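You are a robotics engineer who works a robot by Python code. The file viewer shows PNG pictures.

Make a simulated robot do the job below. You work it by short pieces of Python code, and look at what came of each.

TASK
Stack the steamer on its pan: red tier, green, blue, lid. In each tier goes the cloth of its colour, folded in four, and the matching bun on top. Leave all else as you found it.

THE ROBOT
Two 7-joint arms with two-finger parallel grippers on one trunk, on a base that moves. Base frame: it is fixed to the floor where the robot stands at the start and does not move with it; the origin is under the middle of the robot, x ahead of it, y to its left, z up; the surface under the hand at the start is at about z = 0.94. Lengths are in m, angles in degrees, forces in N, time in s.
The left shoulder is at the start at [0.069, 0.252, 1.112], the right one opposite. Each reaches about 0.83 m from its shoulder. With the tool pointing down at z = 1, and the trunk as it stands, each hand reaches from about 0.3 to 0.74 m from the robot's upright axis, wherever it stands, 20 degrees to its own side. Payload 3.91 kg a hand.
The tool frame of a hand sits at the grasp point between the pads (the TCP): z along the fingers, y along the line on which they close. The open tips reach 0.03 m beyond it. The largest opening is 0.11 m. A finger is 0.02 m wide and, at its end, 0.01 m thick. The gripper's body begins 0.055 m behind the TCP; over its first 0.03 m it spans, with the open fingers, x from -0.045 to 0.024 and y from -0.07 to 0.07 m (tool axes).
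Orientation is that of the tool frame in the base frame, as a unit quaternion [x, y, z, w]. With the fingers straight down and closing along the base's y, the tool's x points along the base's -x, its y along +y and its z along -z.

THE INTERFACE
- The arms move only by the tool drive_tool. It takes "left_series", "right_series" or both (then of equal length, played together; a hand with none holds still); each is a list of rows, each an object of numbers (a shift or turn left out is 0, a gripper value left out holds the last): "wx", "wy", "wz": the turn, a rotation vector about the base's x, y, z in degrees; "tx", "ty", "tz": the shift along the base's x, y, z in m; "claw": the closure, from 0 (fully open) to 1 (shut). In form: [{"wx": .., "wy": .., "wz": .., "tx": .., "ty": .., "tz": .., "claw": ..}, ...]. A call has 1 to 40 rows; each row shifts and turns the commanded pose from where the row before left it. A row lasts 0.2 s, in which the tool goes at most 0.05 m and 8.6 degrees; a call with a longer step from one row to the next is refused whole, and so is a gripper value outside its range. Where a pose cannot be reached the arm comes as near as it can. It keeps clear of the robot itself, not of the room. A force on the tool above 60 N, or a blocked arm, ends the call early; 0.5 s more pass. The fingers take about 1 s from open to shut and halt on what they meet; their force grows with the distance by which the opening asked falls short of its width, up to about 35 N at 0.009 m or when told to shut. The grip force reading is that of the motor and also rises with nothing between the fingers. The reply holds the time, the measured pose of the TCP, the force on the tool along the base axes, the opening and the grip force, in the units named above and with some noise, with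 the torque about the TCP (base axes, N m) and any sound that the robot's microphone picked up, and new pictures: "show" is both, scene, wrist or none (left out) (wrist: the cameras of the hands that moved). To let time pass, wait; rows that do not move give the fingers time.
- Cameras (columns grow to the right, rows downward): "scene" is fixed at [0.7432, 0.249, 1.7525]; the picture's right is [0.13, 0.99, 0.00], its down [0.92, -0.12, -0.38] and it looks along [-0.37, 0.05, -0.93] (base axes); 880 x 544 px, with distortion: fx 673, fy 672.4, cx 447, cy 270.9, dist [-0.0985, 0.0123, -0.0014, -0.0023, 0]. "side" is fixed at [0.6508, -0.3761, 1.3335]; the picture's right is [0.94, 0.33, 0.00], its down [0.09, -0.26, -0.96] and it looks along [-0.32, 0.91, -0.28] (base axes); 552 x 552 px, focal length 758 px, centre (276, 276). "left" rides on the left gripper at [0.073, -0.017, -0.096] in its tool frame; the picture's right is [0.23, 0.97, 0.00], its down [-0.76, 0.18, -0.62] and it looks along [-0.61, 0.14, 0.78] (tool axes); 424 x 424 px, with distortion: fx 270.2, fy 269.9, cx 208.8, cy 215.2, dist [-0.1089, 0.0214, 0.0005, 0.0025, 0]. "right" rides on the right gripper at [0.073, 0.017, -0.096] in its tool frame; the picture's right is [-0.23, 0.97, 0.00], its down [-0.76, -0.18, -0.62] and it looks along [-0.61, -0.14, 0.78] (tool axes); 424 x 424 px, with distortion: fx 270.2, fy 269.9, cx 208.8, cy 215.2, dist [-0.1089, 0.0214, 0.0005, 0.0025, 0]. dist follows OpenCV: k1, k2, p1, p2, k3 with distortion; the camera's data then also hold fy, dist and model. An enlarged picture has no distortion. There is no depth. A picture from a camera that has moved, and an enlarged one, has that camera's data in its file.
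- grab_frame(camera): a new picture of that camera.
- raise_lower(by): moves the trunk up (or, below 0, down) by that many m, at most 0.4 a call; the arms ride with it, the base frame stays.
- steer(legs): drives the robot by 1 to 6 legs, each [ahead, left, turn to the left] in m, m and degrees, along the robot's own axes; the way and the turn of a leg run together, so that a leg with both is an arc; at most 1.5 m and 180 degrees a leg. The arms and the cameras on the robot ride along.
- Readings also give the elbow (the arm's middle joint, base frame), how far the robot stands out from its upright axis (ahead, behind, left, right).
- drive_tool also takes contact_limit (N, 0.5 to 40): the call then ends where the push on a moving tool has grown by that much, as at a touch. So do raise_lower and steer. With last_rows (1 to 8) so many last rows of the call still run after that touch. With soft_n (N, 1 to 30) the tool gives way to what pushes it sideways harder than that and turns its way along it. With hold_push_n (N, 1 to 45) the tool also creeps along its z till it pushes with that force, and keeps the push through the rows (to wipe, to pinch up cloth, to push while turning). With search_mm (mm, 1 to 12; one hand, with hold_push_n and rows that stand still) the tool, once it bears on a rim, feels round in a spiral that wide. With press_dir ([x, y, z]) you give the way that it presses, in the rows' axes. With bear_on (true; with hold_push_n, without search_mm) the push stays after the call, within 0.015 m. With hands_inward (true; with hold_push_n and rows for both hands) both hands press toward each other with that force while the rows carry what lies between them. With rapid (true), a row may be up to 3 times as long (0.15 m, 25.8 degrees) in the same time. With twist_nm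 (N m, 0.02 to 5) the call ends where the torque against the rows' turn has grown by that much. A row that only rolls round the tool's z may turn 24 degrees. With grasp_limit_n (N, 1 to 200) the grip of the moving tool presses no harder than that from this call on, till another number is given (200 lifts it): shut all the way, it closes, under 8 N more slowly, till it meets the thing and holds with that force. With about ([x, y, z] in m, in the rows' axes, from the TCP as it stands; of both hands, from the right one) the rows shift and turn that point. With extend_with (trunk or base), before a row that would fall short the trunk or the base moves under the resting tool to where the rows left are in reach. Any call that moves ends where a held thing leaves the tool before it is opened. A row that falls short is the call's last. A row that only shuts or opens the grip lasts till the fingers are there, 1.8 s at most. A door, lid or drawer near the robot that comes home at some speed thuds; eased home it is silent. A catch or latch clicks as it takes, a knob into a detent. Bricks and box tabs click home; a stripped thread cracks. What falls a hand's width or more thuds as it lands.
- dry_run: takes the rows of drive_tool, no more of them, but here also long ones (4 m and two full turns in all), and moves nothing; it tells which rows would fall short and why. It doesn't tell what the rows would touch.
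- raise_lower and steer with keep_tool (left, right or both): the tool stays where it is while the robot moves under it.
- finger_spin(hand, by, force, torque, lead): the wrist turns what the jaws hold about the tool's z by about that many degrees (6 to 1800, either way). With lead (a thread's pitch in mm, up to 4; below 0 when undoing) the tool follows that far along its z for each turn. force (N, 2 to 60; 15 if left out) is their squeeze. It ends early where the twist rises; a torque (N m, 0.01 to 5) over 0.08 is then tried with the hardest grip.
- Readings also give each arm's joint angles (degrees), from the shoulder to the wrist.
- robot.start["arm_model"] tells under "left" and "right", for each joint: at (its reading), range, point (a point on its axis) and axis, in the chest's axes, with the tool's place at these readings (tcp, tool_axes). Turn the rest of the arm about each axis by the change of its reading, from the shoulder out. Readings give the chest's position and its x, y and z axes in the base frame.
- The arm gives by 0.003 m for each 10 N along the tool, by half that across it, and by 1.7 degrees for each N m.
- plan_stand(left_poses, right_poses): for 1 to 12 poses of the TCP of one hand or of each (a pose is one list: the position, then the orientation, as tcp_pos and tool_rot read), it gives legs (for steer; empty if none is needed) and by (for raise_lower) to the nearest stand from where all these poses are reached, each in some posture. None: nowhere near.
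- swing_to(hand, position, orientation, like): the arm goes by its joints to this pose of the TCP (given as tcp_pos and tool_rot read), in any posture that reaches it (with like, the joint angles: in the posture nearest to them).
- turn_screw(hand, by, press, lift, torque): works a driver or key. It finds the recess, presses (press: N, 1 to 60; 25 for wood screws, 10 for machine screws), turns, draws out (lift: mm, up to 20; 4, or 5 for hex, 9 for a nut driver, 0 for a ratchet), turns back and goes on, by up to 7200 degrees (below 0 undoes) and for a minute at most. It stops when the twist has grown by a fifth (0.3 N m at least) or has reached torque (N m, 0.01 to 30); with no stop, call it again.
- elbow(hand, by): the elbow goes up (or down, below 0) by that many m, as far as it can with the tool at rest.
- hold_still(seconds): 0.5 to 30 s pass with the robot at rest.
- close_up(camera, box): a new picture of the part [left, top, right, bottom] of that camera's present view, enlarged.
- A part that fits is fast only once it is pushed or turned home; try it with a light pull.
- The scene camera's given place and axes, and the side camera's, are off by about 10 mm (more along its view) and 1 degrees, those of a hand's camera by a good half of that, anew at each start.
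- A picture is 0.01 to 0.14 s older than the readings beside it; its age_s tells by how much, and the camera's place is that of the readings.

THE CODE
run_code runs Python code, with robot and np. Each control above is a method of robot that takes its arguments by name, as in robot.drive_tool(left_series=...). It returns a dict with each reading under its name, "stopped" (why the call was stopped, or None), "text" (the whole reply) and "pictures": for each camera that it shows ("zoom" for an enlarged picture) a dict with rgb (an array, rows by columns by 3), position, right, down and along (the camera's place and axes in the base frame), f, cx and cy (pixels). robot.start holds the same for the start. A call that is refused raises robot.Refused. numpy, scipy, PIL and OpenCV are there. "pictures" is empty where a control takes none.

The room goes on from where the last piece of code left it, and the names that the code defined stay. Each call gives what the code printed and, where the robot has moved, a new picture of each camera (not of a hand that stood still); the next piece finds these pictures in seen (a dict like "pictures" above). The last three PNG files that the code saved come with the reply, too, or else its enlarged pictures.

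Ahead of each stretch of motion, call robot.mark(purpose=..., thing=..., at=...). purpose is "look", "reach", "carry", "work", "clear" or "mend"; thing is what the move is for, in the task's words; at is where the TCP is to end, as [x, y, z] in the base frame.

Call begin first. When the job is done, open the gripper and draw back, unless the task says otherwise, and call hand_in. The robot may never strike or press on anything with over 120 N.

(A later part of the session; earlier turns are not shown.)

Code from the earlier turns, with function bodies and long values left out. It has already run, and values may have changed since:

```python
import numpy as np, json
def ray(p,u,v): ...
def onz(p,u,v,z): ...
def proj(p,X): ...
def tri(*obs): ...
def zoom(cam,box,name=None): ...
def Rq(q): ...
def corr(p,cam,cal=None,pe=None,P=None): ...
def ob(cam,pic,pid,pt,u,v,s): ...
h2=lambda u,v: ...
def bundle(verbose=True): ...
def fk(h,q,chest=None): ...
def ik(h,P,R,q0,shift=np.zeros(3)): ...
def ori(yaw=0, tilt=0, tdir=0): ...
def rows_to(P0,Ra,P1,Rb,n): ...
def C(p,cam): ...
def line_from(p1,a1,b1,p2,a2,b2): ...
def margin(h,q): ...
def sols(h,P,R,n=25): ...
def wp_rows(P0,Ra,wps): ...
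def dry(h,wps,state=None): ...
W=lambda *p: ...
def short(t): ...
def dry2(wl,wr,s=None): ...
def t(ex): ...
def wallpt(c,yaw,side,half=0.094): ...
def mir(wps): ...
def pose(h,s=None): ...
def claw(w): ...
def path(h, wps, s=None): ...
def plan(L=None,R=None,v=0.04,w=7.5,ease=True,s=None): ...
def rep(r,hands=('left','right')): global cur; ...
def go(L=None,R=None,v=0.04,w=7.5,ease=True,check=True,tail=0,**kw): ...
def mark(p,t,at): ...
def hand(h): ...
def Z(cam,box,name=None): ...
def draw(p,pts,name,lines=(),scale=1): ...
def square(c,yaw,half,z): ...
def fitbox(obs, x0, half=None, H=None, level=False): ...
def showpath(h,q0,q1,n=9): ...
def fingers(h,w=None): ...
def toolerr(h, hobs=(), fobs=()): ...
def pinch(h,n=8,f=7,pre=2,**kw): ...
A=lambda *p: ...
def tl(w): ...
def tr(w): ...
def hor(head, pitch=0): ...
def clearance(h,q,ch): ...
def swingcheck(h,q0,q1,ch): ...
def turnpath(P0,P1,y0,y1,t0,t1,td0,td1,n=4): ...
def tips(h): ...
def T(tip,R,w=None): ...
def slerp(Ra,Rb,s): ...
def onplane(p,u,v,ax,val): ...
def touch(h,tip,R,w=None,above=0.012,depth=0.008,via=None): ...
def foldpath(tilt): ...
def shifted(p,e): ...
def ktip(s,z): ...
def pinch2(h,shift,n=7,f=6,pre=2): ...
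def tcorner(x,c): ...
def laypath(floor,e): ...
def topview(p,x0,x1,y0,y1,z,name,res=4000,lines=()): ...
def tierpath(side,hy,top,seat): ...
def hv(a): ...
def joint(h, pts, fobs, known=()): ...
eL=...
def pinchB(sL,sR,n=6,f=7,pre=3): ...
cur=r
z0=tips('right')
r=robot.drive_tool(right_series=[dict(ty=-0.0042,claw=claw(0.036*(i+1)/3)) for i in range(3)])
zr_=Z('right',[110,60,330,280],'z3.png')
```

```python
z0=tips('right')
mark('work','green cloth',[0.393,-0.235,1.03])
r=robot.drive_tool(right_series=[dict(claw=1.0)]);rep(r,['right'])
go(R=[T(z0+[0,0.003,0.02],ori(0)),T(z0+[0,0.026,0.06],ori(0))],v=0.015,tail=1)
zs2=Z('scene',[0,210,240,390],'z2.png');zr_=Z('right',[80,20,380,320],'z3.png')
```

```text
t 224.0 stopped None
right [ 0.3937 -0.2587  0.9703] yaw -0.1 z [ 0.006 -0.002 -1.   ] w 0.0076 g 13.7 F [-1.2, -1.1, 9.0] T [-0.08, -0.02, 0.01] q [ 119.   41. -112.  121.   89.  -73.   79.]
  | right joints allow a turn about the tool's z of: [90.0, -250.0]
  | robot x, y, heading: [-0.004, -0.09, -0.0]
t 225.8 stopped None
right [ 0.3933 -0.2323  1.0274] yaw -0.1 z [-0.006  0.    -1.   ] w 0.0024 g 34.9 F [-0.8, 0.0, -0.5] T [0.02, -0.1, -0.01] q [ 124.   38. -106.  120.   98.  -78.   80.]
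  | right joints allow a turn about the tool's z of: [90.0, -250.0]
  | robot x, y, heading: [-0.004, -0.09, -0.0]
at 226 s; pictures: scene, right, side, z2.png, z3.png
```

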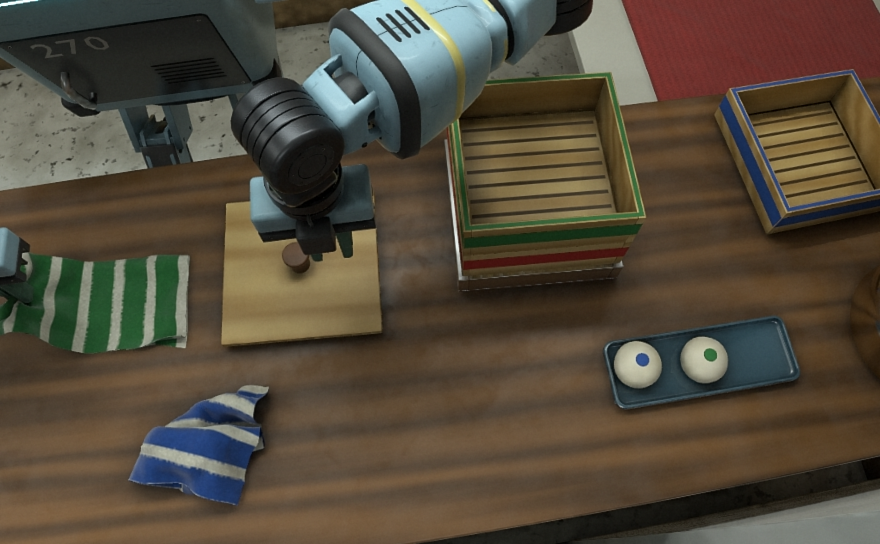

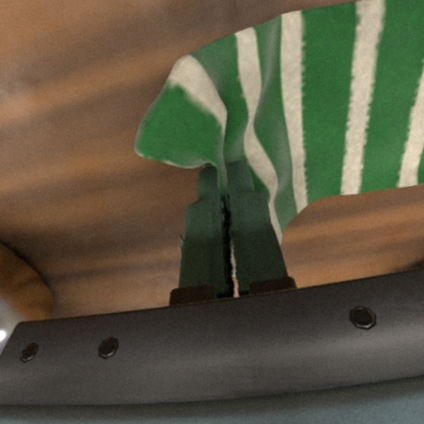

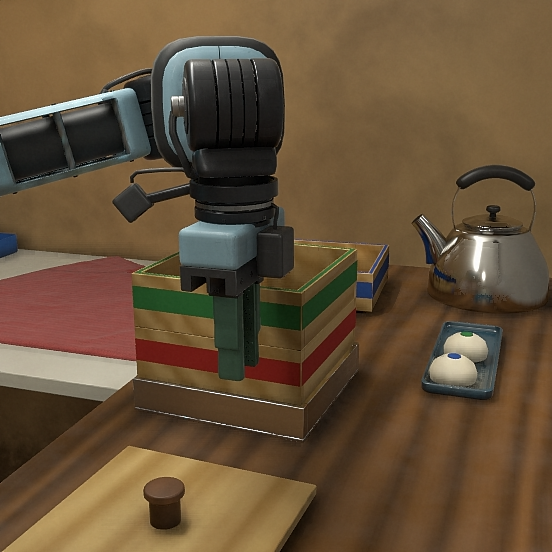

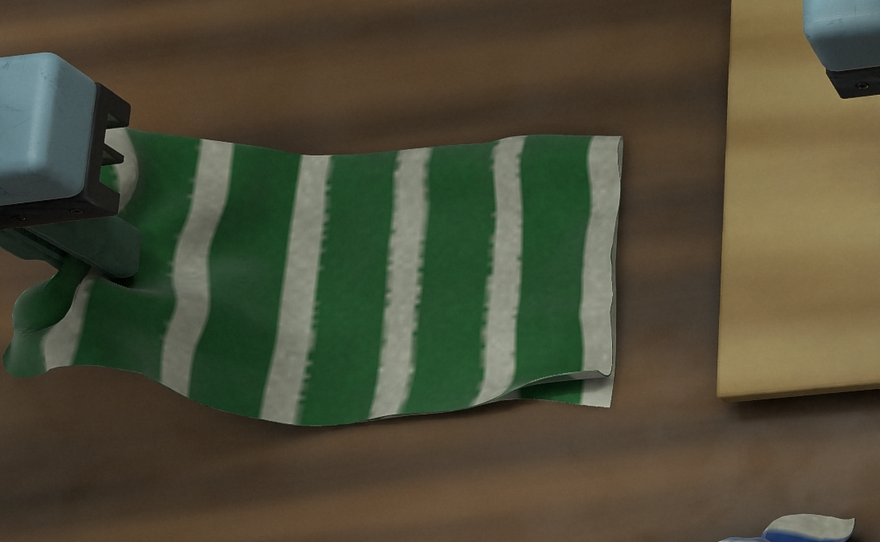

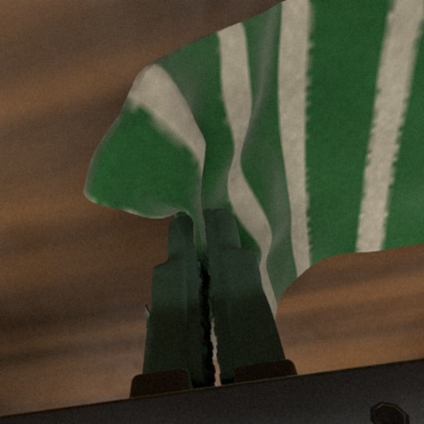

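```python
def foldpath(x0,x1,y0,y1,tilt):
    ys=[y0+(y1-y0)*s for s in (0.2,0.52,0.85,1)];xs=[x0+(x1-x0)*s for s in (0.2,0.5,0.85,1)]
    return [T([x,y,z],ori(0,tilt*k,-90)) for x,y,z,k in zip(xs,ys,(1.013,1.014,0.988,0.962),(.2,.5,.85,1))]
wr=foldpath(0.393,0.401,-0.232,-0.101,35)
mark('work','green cloth',wr[-1][0])
go(R=wr,v=0.018,w=5,tail=1)
zs2=Z('scene',[0,210,240,390],'z2.png');zr_=Z('right',[60,20,360,320],'z3.png')
```

```text
t 228.3 stopped None
right [ 0.401  -0.0847  0.9863] yaw 0.3 z [ 0.001 -0.572 -0.82 ] w 0.0024 g 35.5 F [-0.4, -0.2, 0.3] T [0.1, -0.06, 0.01] q [ 120.  -10. -115.   83.  105. -100.   87.]
  | right joints allow a turn about the tool's z of: [80.0, -260.0]
  | robot x, y, heading: [-0.004, -0.09, -0.0]
at 228 s; pictures: scene, right, side, z2.png, z3.png
```

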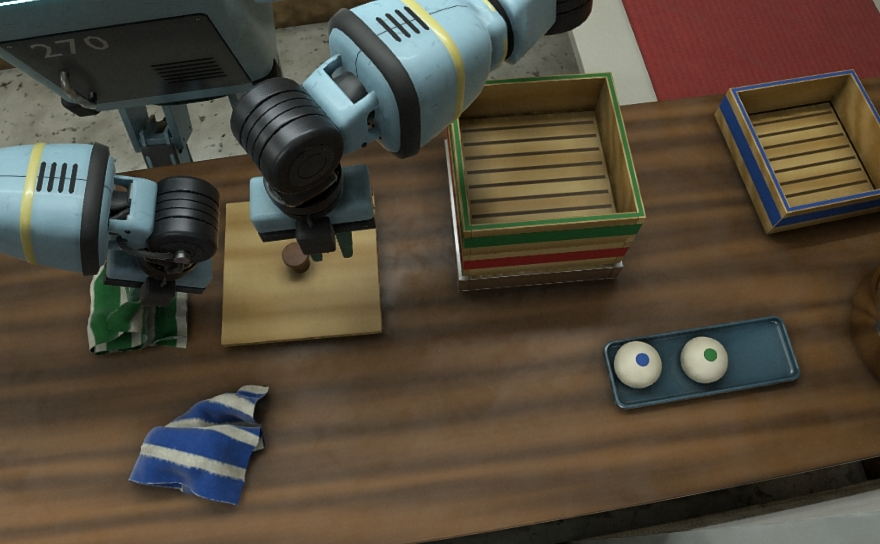

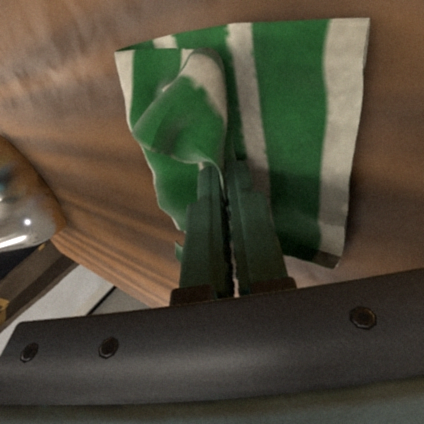

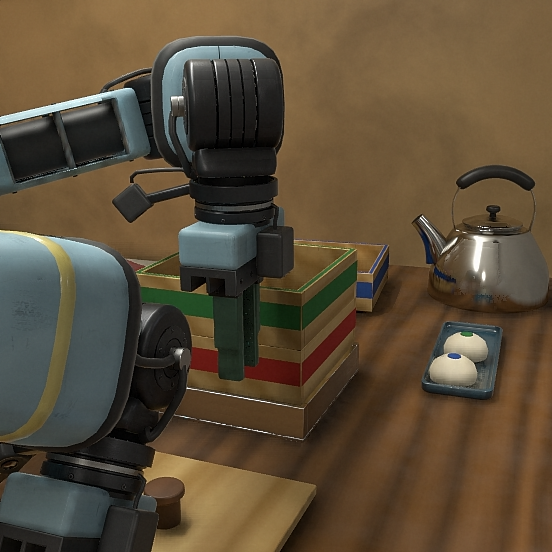

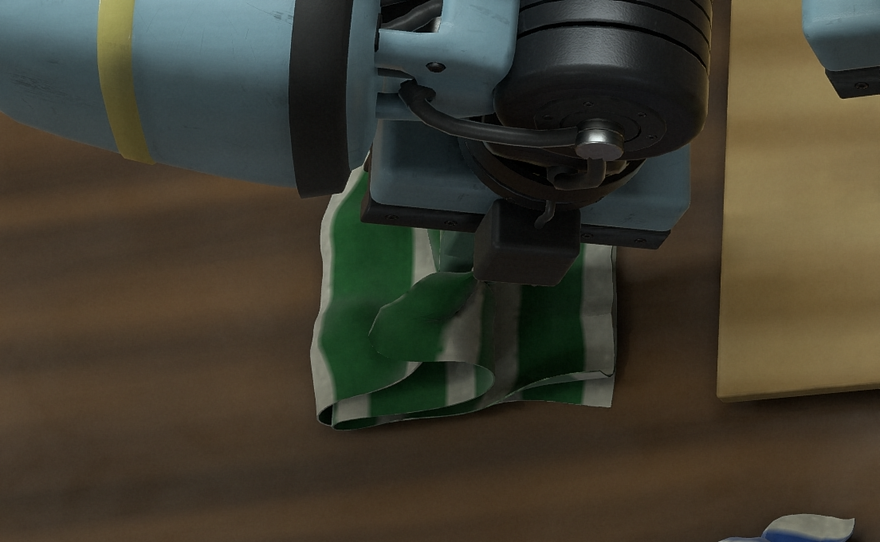

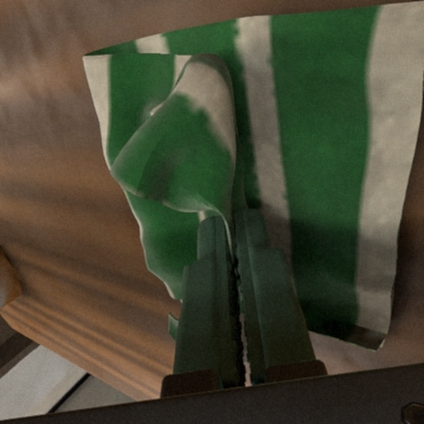

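```python
import inspect
print(pose('right'),pose('left'))
```

```text
(array([ 0.401 , -0.0847,  0.9863]), array([[-1.    , -0.0038,  0.0012],
       [-0.0038,  0.82  , -0.5723],
       [ 0.0012, -0.5723, -0.82  ]])) (array([0.4206, 0.1702, 1.1095]), array([[-1.   , -0.004,  0.002],
       [-0.004,  1.   ,  0.004],
       [-0.002,  0.004, -1.   ]]))
at 228 s; pictures: none, as the robot has not moved
```

```python
sc=hand('scene')
print(proj(sc,[0.40,-0.10,0.946]) if True else '')
import os
z1=Z('scene',[60,160,300,400],'a.png')
z2=Z('side',[0,250,400,552],'b.png')
r_=robot.grab_frame(camera='right')
from PIL import Image
Image.fromarray(r_['pictures']['right']['rgb']).resize((848,848)).save('c.png')
```

```text
[[143.4752 303.155 ]]
at 228 s; pictures: a.png, b.png, c.png
```

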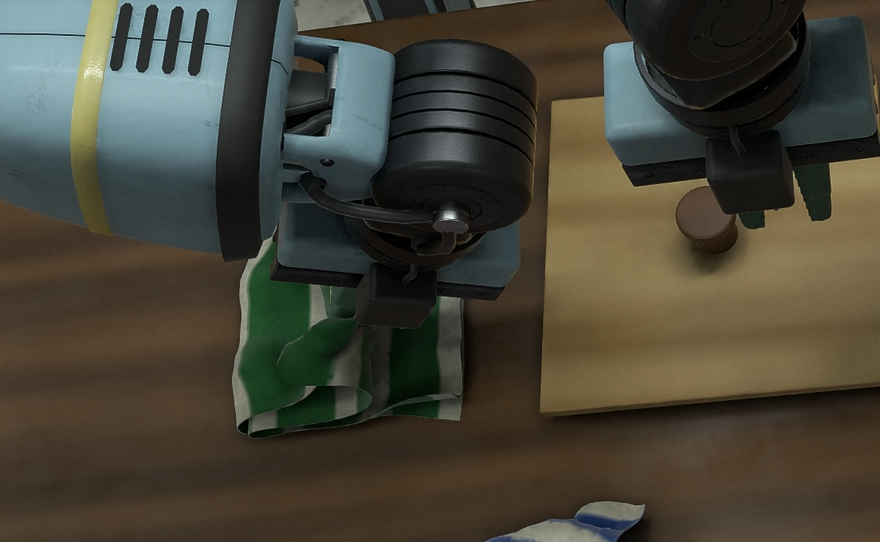

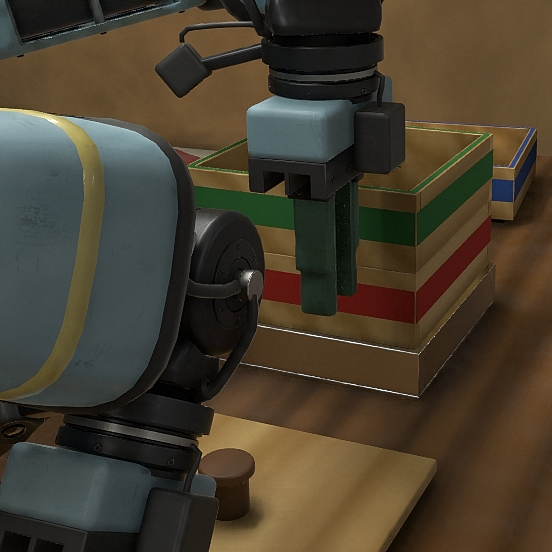

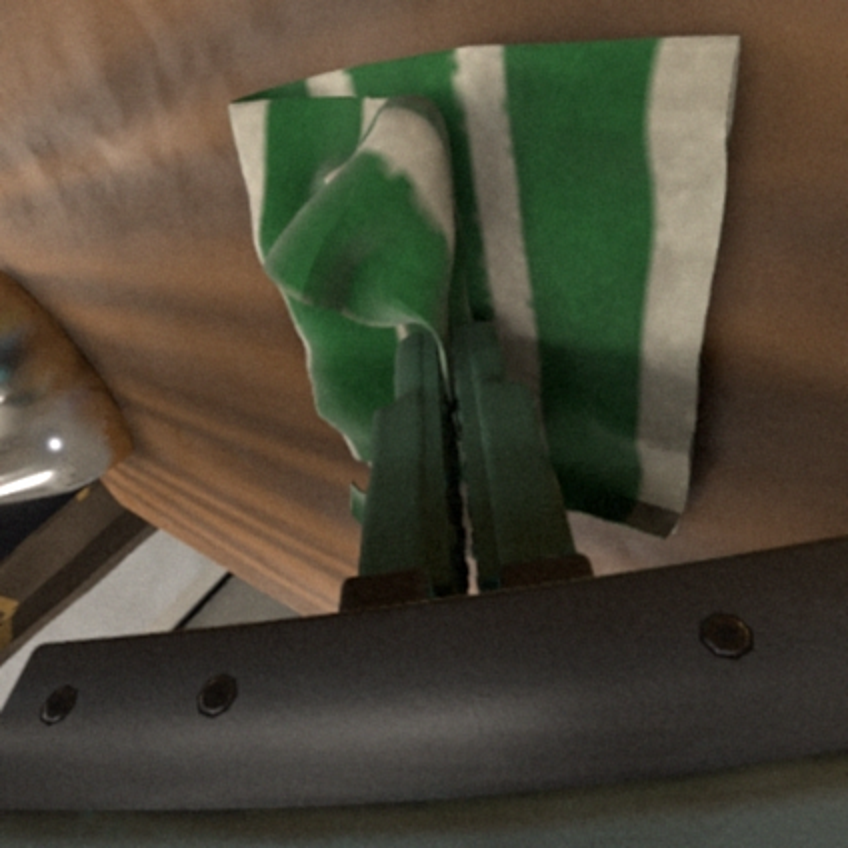

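```python
mark('work','green cloth',[0.40,-0.03,0.996])
print(tips('right'))
rows=robot.drive_tool(right_series=[dict(claw=claw(0.028))]); rep(rows,['right'])
Rp=[T([0.40,-0.07,0.964],ori(0,25,-90)),T([0.40,-0.032,0.965],ori(0,12,-90)),T([0.398,-0.022,1.0],ori(0,5,-90))]
r=go(R=Rp,v=0.014,show='both')
```

```text
[ 0.401  -0.1019  0.9617]
t 229.2 stopped None
right [ 0.4012 -0.0842  0.9864] yaw 0.3 z [ 0.001 -0.572 -0.82 ] w 0.0284 g 0.0 F [-0.6, 0.2, 0.3] T [0.04, -0.08, 0.03] q [ 120.  -10. -115.   83.  105. -100.   87.]
  | right joints allow a turn about the tool's z of: [80.0, -260.0]
  | robot x, y, heading: [-0.004, -0.09, -0.0]
t 231.4 stopped None
right [ 0.3974 -0.0194  1.0294] yaw -0.1 z [ 0.006 -0.09  -0.996] w 0.0284 g 0.1 F [-0.9, 0.4, 0.0] T [-0.03, -0.12, 0.01] q [ 121.   -2. -102.   90.  102.  -83.   90.]
  | right joints allow a turn about the tool's z of: [90.0, -260.0]
  | robot x, y, heading: [-0.004, -0.09, -0.0]
at 231 s; pictures: scene, right, side
```

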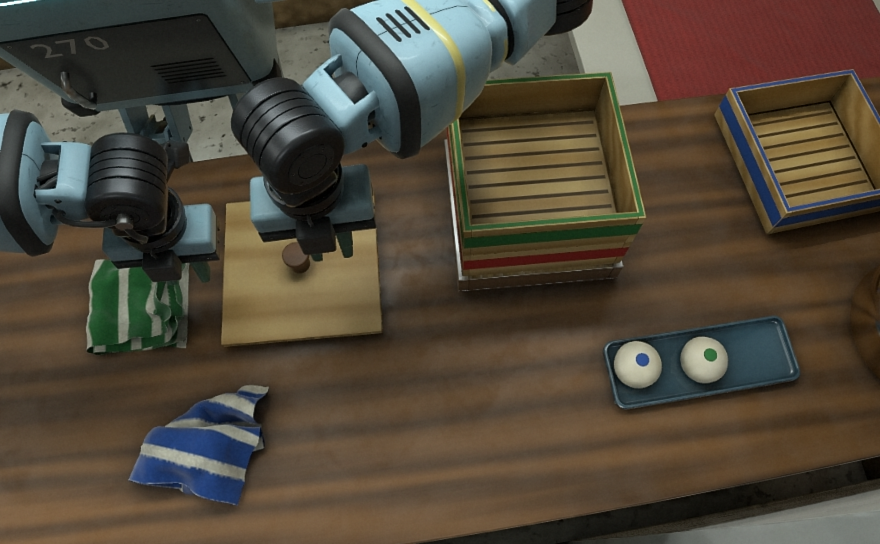

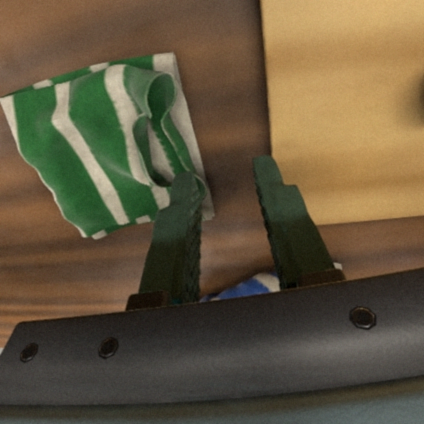

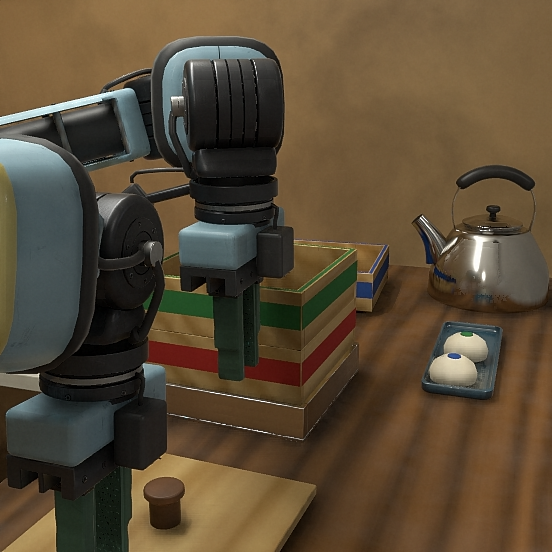

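```python
z1=Z('scene',[70,240,220,370],'a.png')
z2=Z('right',[0,30,240,270],'b.png')
print(z2.__class__, [k for k in dir(z2) if not k.startswith('_')] )
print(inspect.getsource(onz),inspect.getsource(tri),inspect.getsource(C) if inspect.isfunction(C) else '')
```

```text
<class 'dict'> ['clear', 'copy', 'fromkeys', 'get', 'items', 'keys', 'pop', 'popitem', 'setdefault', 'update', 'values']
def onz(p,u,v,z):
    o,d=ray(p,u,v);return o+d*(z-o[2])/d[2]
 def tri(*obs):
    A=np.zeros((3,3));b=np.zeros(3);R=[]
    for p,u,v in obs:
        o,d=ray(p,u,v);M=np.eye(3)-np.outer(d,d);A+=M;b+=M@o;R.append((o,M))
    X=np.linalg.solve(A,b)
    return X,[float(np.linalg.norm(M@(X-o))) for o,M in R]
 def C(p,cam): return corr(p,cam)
at 231 s; pictures: a.png, b.png
```

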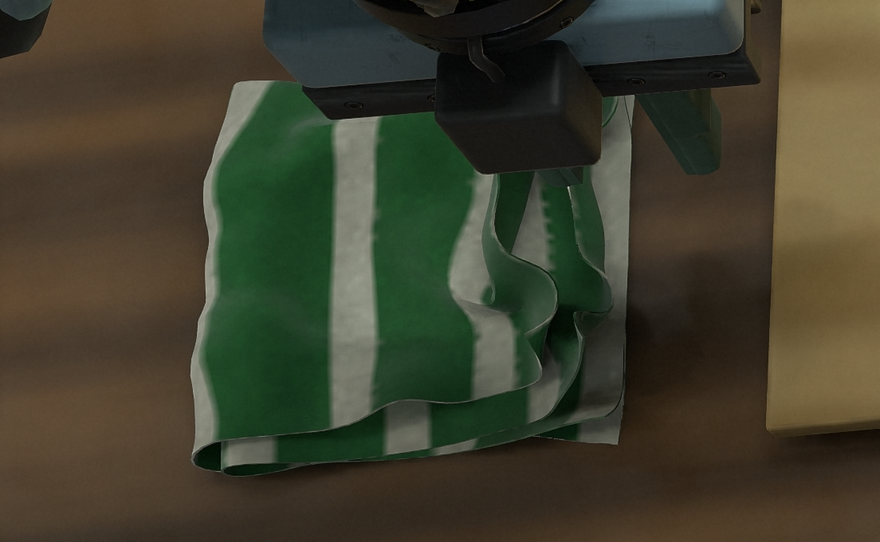

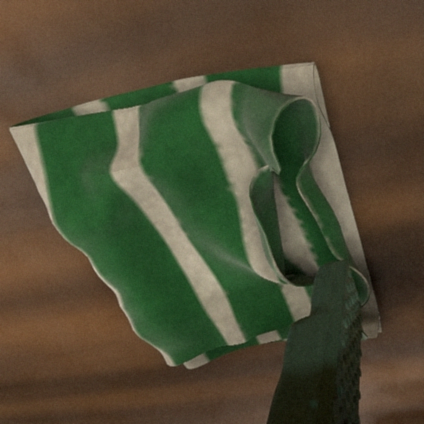

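```python
for uv in [(200,460),(235,82),(617,443),(632,100)]:
    print(onz(z1,*uv,0.946).round(3))
for uv in [(10,128),(316,63),(380,335),(170,365)]:
    print(onz(z2,*uv,0.946).round(3))
Rp=[T([0.402,-0.075,1.0],ori(55,0,0),0.06),T([0.404,-0.112,0.985],ori(90,8,-90),0.062),T([0.404,-0.10,0.957],ori(90,12,-90)),T([0.404,-0.065,0.955],ori(90,12,-90)),T([0.404,-0.028,0.955],ori(90,10,-90)),T([0.404,-0.02,0.995],ori(90,4,-90))]
print(dry(R=Rp) if False else robot.dry_run(**plan(None,Rp,0.018,7.5,True))['text'][:400])
```

```text
[ 0.455 -0.169  0.946]
[ 0.329 -0.168  0.946]
[ 0.467 -0.044  0.946]
[ 0.353 -0.041  0.946]
[ 0.335 -0.171  0.946]
[ 0.341 -0.043  0.946]
[ 0.465 -0.048  0.946]
[ 0.468 -0.176  0.946]
every row is in reach
at 231 s; pictures: scene, side
```

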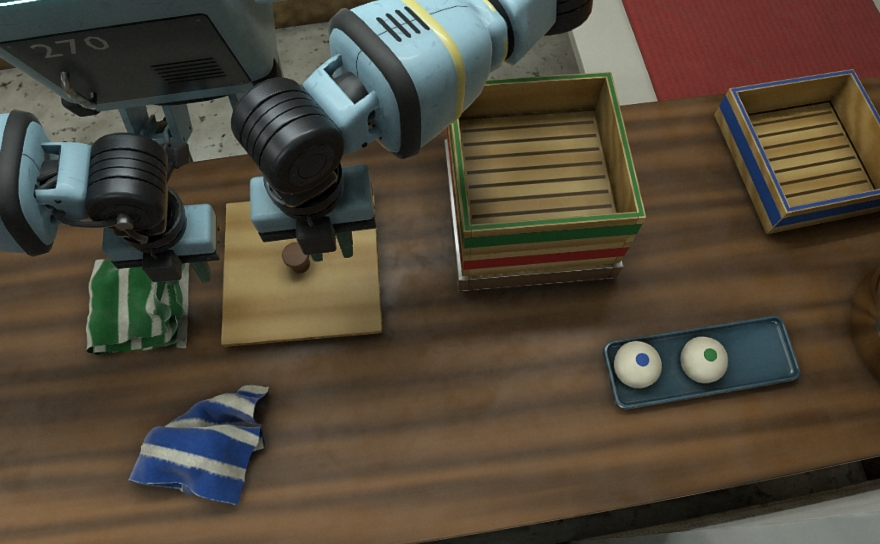

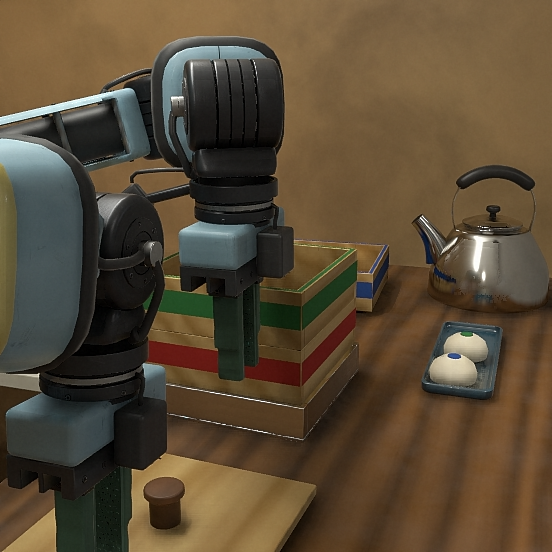

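```python
mark('work','green cloth',[0.404,-0.018,1.025])
r=go(R=Rp,v=0.018,show='both')
z1=Z('scene',[70,240,220,370],'a.png')
```

```text
t 236.3 stopped None
right [ 0.405  -0.0174  1.025 ] yaw 90.0 z [-0.001 -0.08  -0.997] w 0.0602 g 0.1 F [-0.8, 0.2, -0.4] T [-0.01, -0.11, -0.01] q [117.  -1. -98.  89.  98. -87.  -1.]
  | right joints allow a turn about the tool's z of: [180.0, -170.0]
  | robot x, y, heading: [-0.004, -0.09, -0.0]
at 236 s; pictures: scene, right, side, a.png
```

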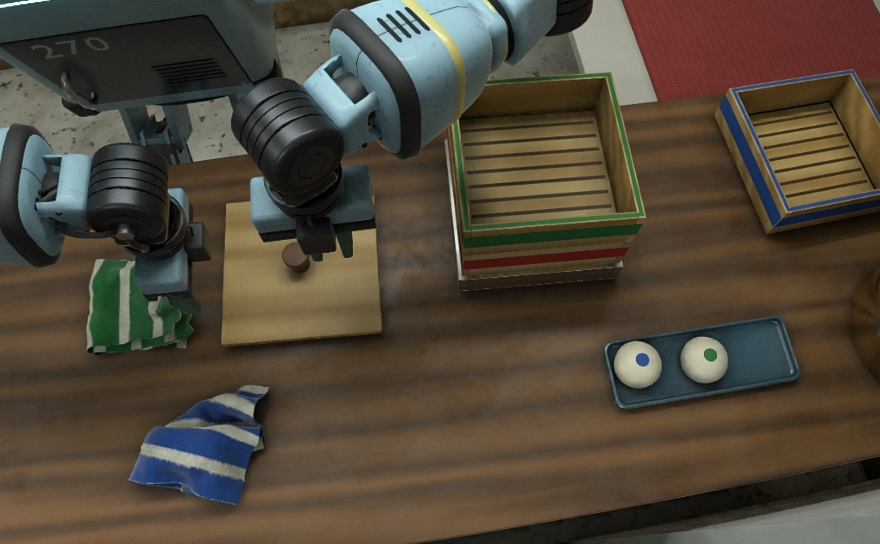

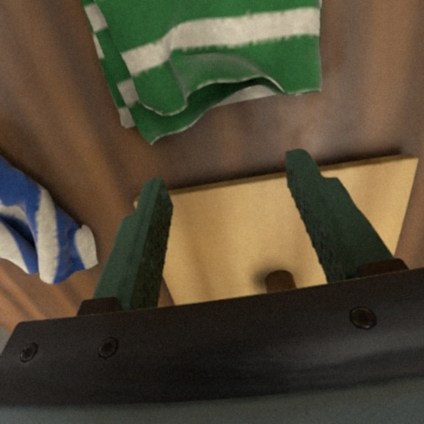

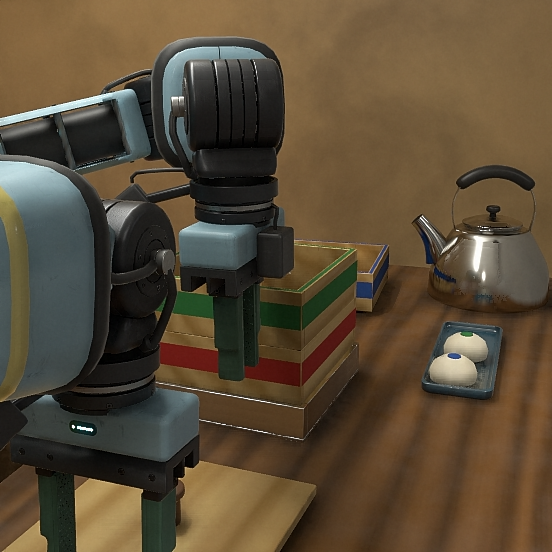

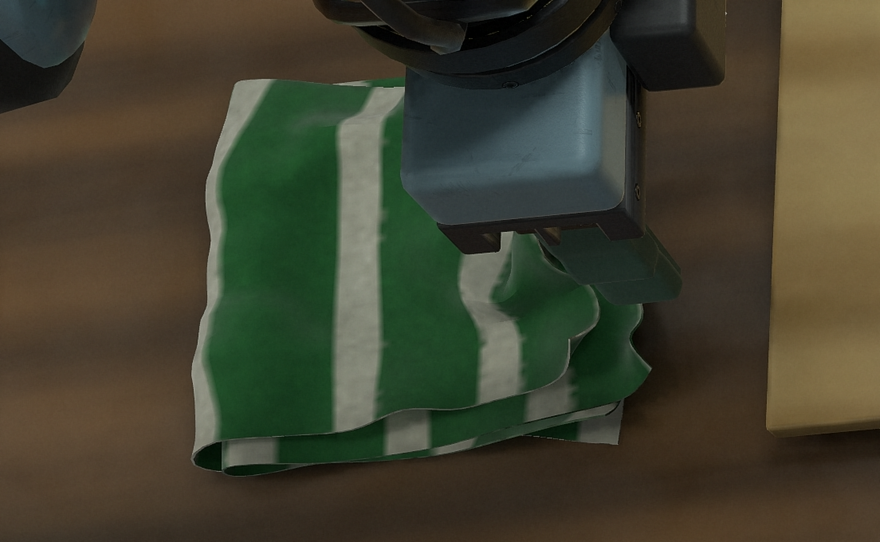

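```python
mark('reach','green cloth',[0.402,-0.151,1.02])
Rp=[T([0.39,-0.17,1.05],ori(55)),T([0.375,-0.30,1.068],ori(20),0.03),T([0.37,-0.36,1.07],ori(10),0.03)]
Lp=[T([0.415,0.07,1.07],ori(0),0.034),T([0.406,-0.07,1.04],ori(0),0.034),T([0.402,-0.151,0.99],ori(0),0.034)]
r=go(L=Lp,R=Rp,v=0.04,show='both')
hl=hand('left');z2=Z('left',[60,40,360,340],'b.png');z1=Z('scene',[60,230,230,370],'a.png')
```

```text
t 239.4 stopped None
left [ 0.4015 -0.1517  1.0196] yaw 0.0 z [ 0.004  0.002 -1.   ] w 0.034 g 0.0 F [-0.2, 0.4, 0.2] T [-0.05, -0.03, 0.01] q [117.   3. -99.  95. -82.  81. -90.]
right [ 0.3693 -0.3604  1.1001] yaw 10.0 z [ 0.008  0.003 -1.   ] w 0.0302 g 0.0 F [-0.5, 0.5, -0.4] T [-0.05, -0.07, 0.0] q [130.  62. -99. 127. 104. -92.  54.]
  | left joints allow a turn about the tool's z of: [80.0, -270.0]
  | right joints allow a turn about the tool's z of: [120.0, -220.0]
  | robot x, y, heading: [-0.004, -0.0899, -0.0]
at 239 s; pictures: scene, right, left, side, b.png, a.png
```

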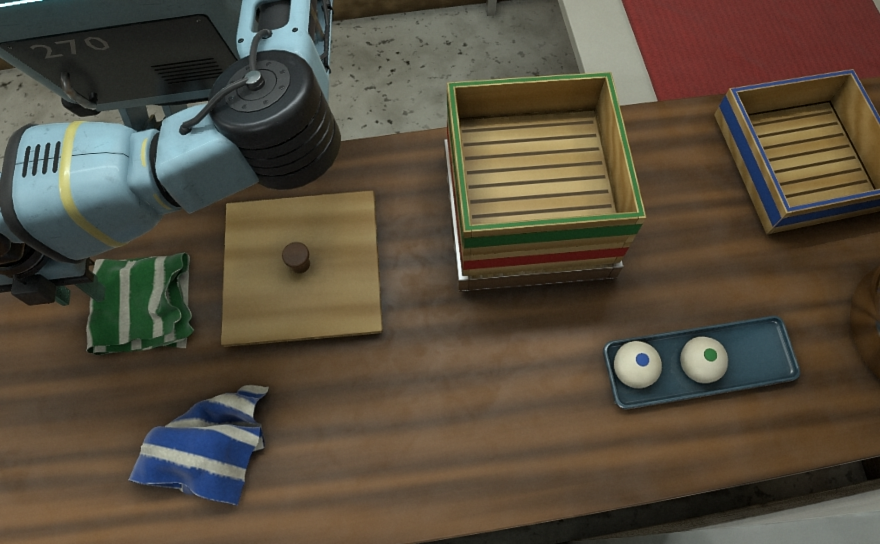

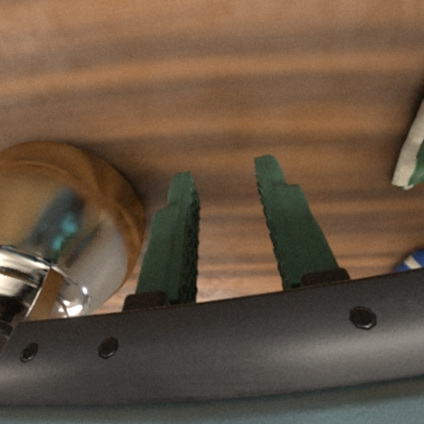

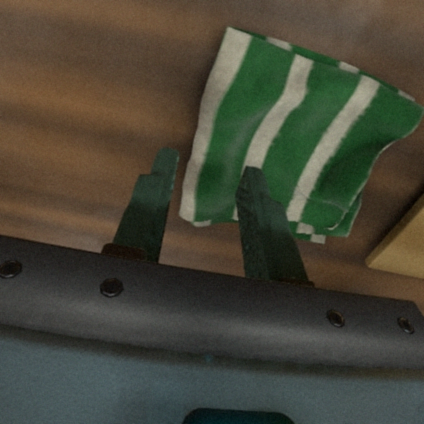

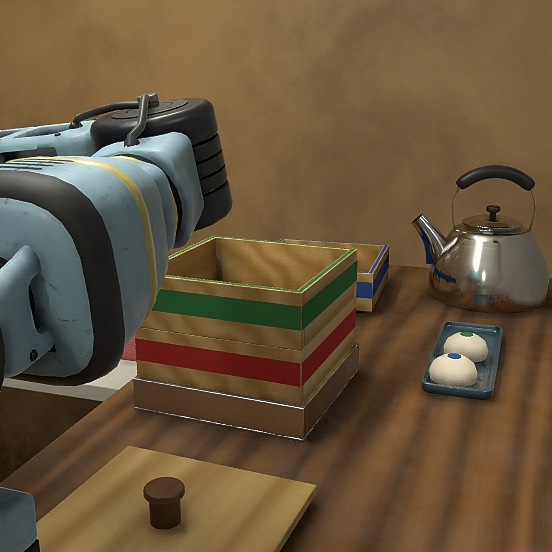

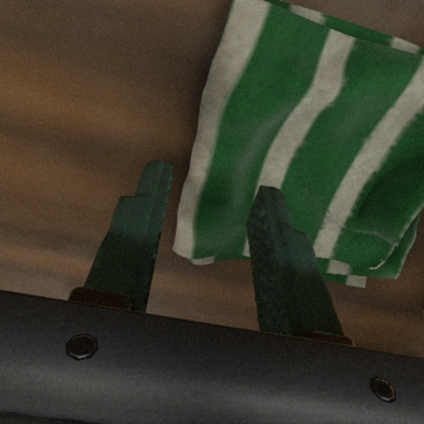

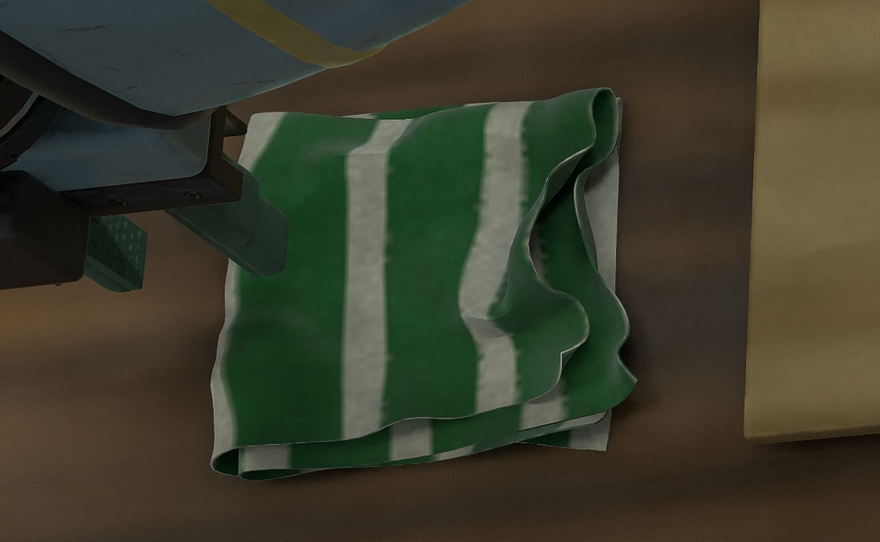

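```python
for uv in [(228,28),(203,95),(191,150),(180,214)]:
    print(onz(hl,*uv,0.952).round(4))
print(fingers('left'))
```

```text
[ 0.3372 -0.1575  0.952 ]
[ 0.3733 -0.1621  0.952 ]
[ 0.409  -0.1618  0.952 ]
[ 0.4633 -0.1595  0.952 ]
[[array([ 0.4116, -0.1346,  0.9897]), array([ 0.3916, -0.1346,  0.9896]), array([ 0.3916, -0.1246,  0.9896]), array([ 0.4116, -0.1246,  0.9897]), array([ 0.4116, -0.1346,  0.9897])], [array([ 0.4116, -0.1686,  0.9896]), array([ 0.3916, -0.1686,  0.9895]), array([ 0.3916, -0.1786,  0.9895]), array([ 0.4116, -0.1786,  0.9896]), array([ 0.4116, -0.1686,  0.9896])]]
at 239 s; pictures: none, as the robot has not moved
```

```python
mark('reach','green cloth',[0.402,-0.152,0.977])
go(L=[T([0.402,-0.152,0.962],ori(0))],v=0.02)
r=robot.drive_tool(left_series=[dict(tz=-0.004) for _ in range(6)],contact_limit=3,grasp_limit_n=200);rep(r,['left']);print(tips('left'))
mark('work','green cloth',[0.402,-0.138,0.977])
pinch2('left',[0,0.014,0]);print(tips('left'))
mark('carry','green cloth',[0.39,-0.09,1.15])
r=go(L=[T([0.402,-0.135,0.98],ori(0)),T([0.398,-0.11,1.05],ori(-1)),T([0.39,-0.09,1.12],ori(-2.6))],v=0.03,show='both')
```

```text
t 240.3 stopped None
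left [ 0.4021 -0.1519  0.9931] yaw -0.0 z [-0.006  0.002 -1.   ] w 0.034 g 0.0 F [-0.1, 0.1, 0.2] T [0.0, -0.01, 0.01] q [ 115.    3. -101.   94.  -84.   79.  -90.]
  | left joints allow a turn about the tool's z of: [80.0, -270.0]
  | robot x, y, heading: [-0.004, -0.09, -0.0]
t 242.0 stopped stopped in row 6 (left hand): the force on the tool changed by as much as was asked; the commanded pose now lies on the row's line, as far along as the tool got
left [ 0.4027 -0.1523  0.9759] yaw -0.0 z [-0.004  0.004 -1.   ] w 0.034 g 0.0 F [0.1, 0.3, 1.2] T [0.0, -0.01, 0.0] q [ 113.    3. -102.   93.  -86.   78.  -90.]
  | left joints allow a turn about the tool's z of: [80.0, -270.0]
  | robot x, y, heading: [-0.004, -0.09, -0.0]
  | stopped in row 6 (left hand): the force on the tool changed by as much as was asked; the commanded pose now lies on the row's line, as far along as the tool got
[ 0.4026 -0.1522  0.9459]
t 244.3 stopped None
left [ 0.4018 -0.1392  0.9762] yaw 0.1 z [-0.002 -0.006 -1.   ] w 0.0073 g 6.1 F [-0.1, -1.4, 4.9] T [-0.02, -0.02, 0.01] q [ 113.    5. -102.   96.  -86.   77.  -90.]
  | left joints allow a turn about the tool's z of: [80.0, -260.0]
  | robot x, y, heading: [-0.004, -0.09, -0.0]
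[ 0.4017 -0.1394  0.9462]
t 246.2 stopped None
left [ 0.3901 -0.0889  1.1481] yaw -2.5 z [-0.006  0.002 -1.   ] w 0.0027 g 35.1 F [0.0, 0.2, -0.5] T [-0.02, 0.0, 0.0] q [128.  15. -90. 102. -70.  92. -95.]
  | left joints allow a turn about the tool's z of: [80.0, -300.0]
  | robot x, y, heading: [-0.004, -0.09, -0.0]
at 247 s; pictures: scene, left, side
```

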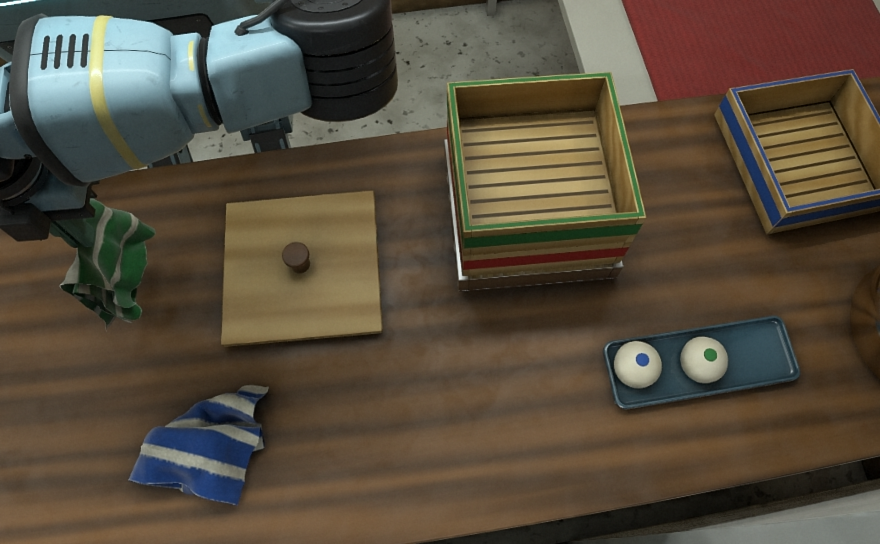

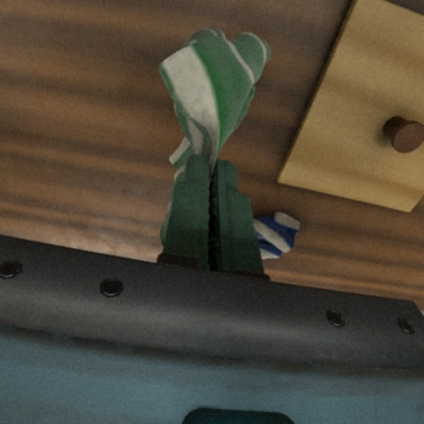

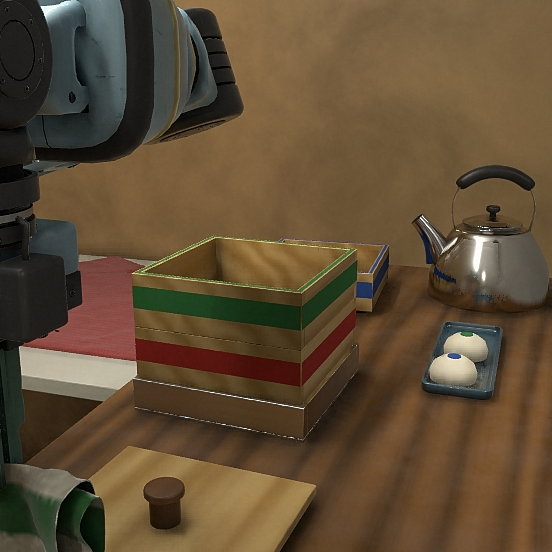

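```python
z1=Z('scene',[20,180,220,340],'a.png');z2=Z('left',[120,0,320,200],'b.png');z3=Z('side',[0,400,152,552],'c.png')
```

```text
at 248 s; pictures: a.png, b.png, c.png
```

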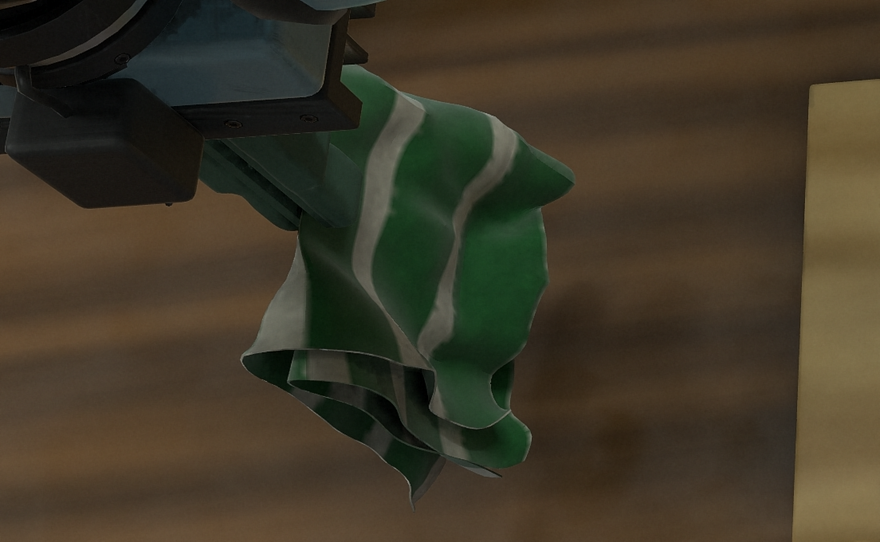

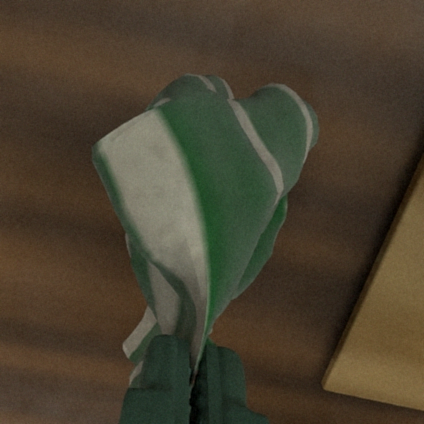

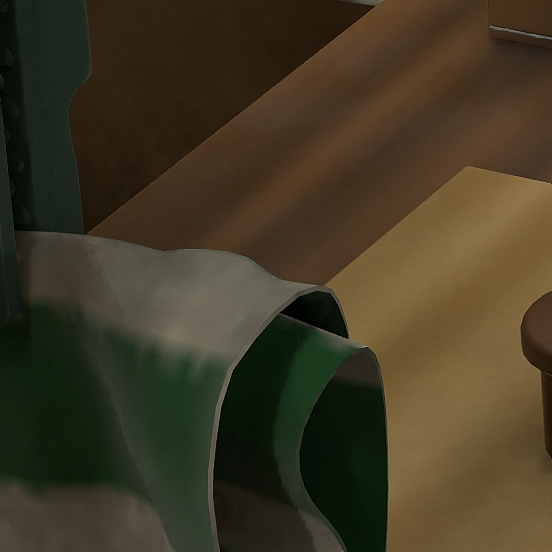

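```python
mark('carry','green cloth',[0.341,0.415,1.28])
r=go(L=[T([0.372,-0.03,1.20],ori(-2.6)),T([0.345,0.07,1.25],ori(-2.6))],v=0.035)
print(cur['left_elbow'] if 'left_elbow' in cur else [k for k in cur.keys()])
r=robot.steer(legs=[[0,0.343,0]]);rep(r)
print(tips('left'))
```

```text
t 250.0 stopped None
left [0.3452 0.0708 1.2787] yaw -2.7 z [ 0.002 -0.002 -1.   ] w 0.0027 g 35.2 F [-0.1, 0.2, -0.3] T [-0.03, -0.03, -0.01] q [ 143.   40.  -83.  111.  -53.  106. -104.]
  | left joints allow a turn about the tool's z of: [70.0, -290.0]
  | robot x, y, heading: [-0.004, -0.09, -0.0]
[0.2631, 0.3508, 1.366]
t 254.0 stopped None
left [0.3458 0.4106 1.2788] yaw -3.0 z [ 0.002 -0.    -1.   ] w 0.0027 g 35.2 F [0.0, 0.3, -0.2] T [-0.05, -0.01, 0.0] q [ 143.   40.  -83.  111.  -53.  106. -104.]
right [ 0.3685 -0.0204  1.1   ] yaw 9.8 z [ 0.008  0.003 -1.   ] w 0.0302 g 0.0 F [-0.1, -0.1, 0.0] T [0.03, -0.03, 0.01] q [130.  62. -99. 127. 104. -92.  54.]
  | robot x, y, heading: [-0.0, 0.2499, -0.4]
[0.3459 0.4106 1.2488]
at 255 s; pictures: scene, right, left, side
```

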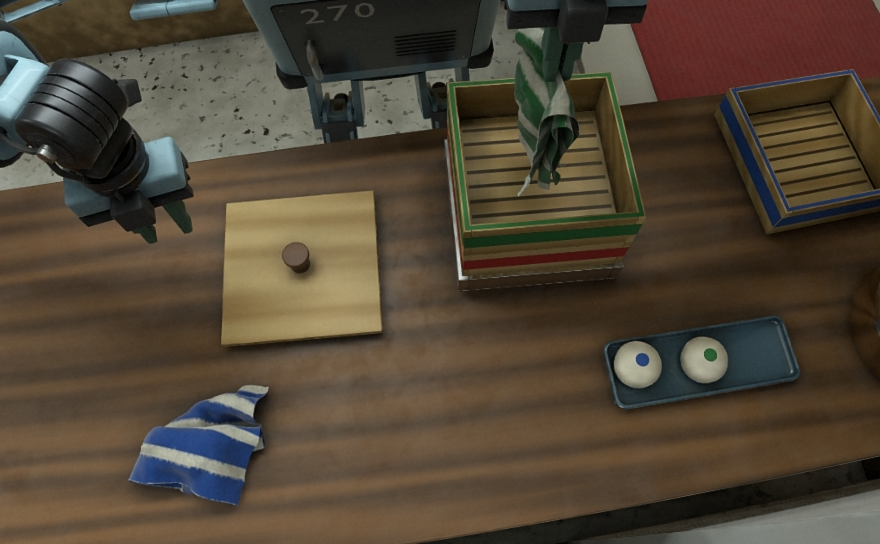

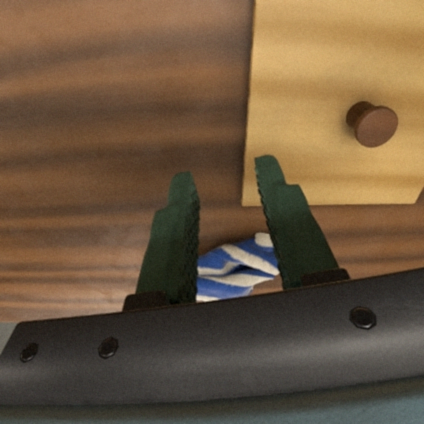

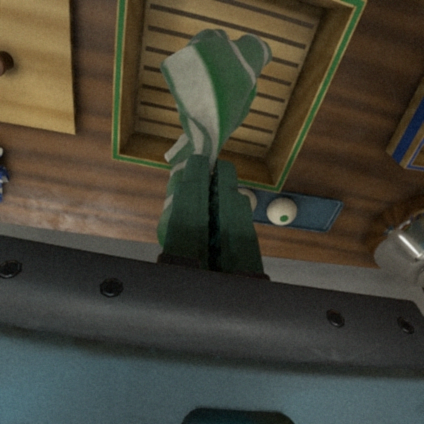

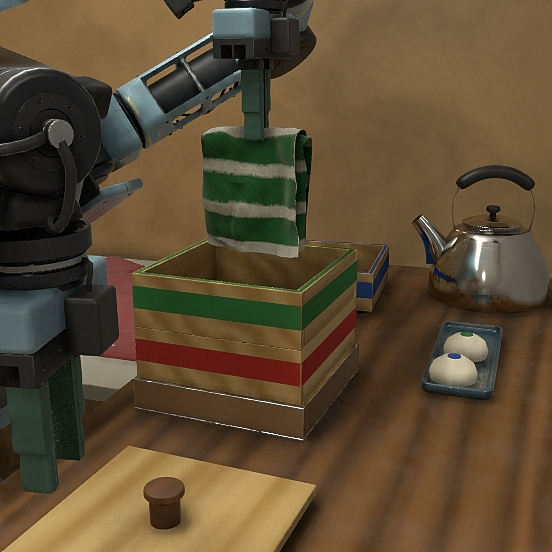

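```python
hl=hand('left')
print(eL if 'eL' in globals() else None)
for uv in [(112,158),(279,191)]: print(onz(hl,*uv,1.106+0.003).round(4))
print(square([0.3396,0.408],-2.47,0.098,1.106) if False else '')
c=np.array([0.3396,0.408]);a=np.radians(-2.47);Rm=np.array([[np.cos(a),-np.sin(a)],[np.sin(a),np.cos(a)]])
print([(c+Rm@np.array(s)*0.098).round(4) for s in [(1,-1),(1,1)]])
z3=Z('side',[180,40,340,280],'c.png')
z1=Z('scene',[470,0,650,200],'a.png')
```

```text
[-0.0062 -0.0066 -0.0046]
[0.426  0.3184 1.109 ]
[0.4335 0.5117 1.109 ]

[array([0.4333, 0.3059]), array([0.4417, 0.5017])]
at 257 s; pictures: c.png, a.png
```

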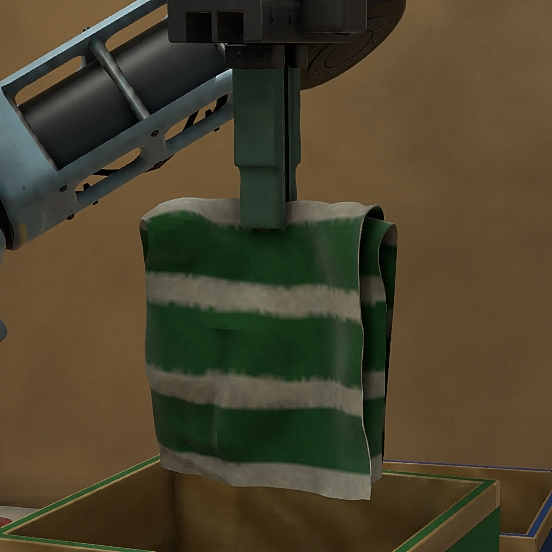

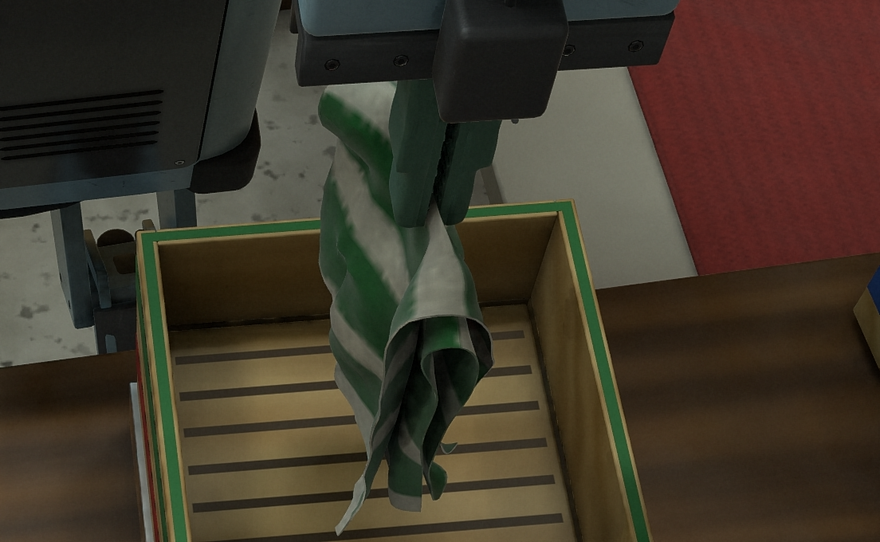

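```python
w=cur['left_gripper_width']/2
e=toolerr('left',fobs=[(z1,[-0.01,-w-0.005,0.03],409,225),(z1,[-0.01,w+0.005,0.03],454,223),(z3,[0.0,-w-0.009,0.03],263,229)])
Lp=laypath(1.045,np.array([0.0,-0.008,-0.004]))
print([ (p[0]+0.03*p[1][:,2]).round(3) for p in Lp])
print(robot.dry_run(**plan(Lp,None,0.025,7.5,True))['text'][:300])
```

```text
e [ 0.0045 -0.0088 -0.0026] res mm [ 1.9  1.  -1.2  0.9 -1.7 -1.1]
[array([0.336, 0.443, 1.204]), array([0.338, 0.482, 1.173]), array([0.337, 0.46 , 1.151]), array([0.335, 0.413, 1.115]), array([0.334, 0.372, 1.065])]
every row is in reach
at 257 s; pictures: scene, side
```

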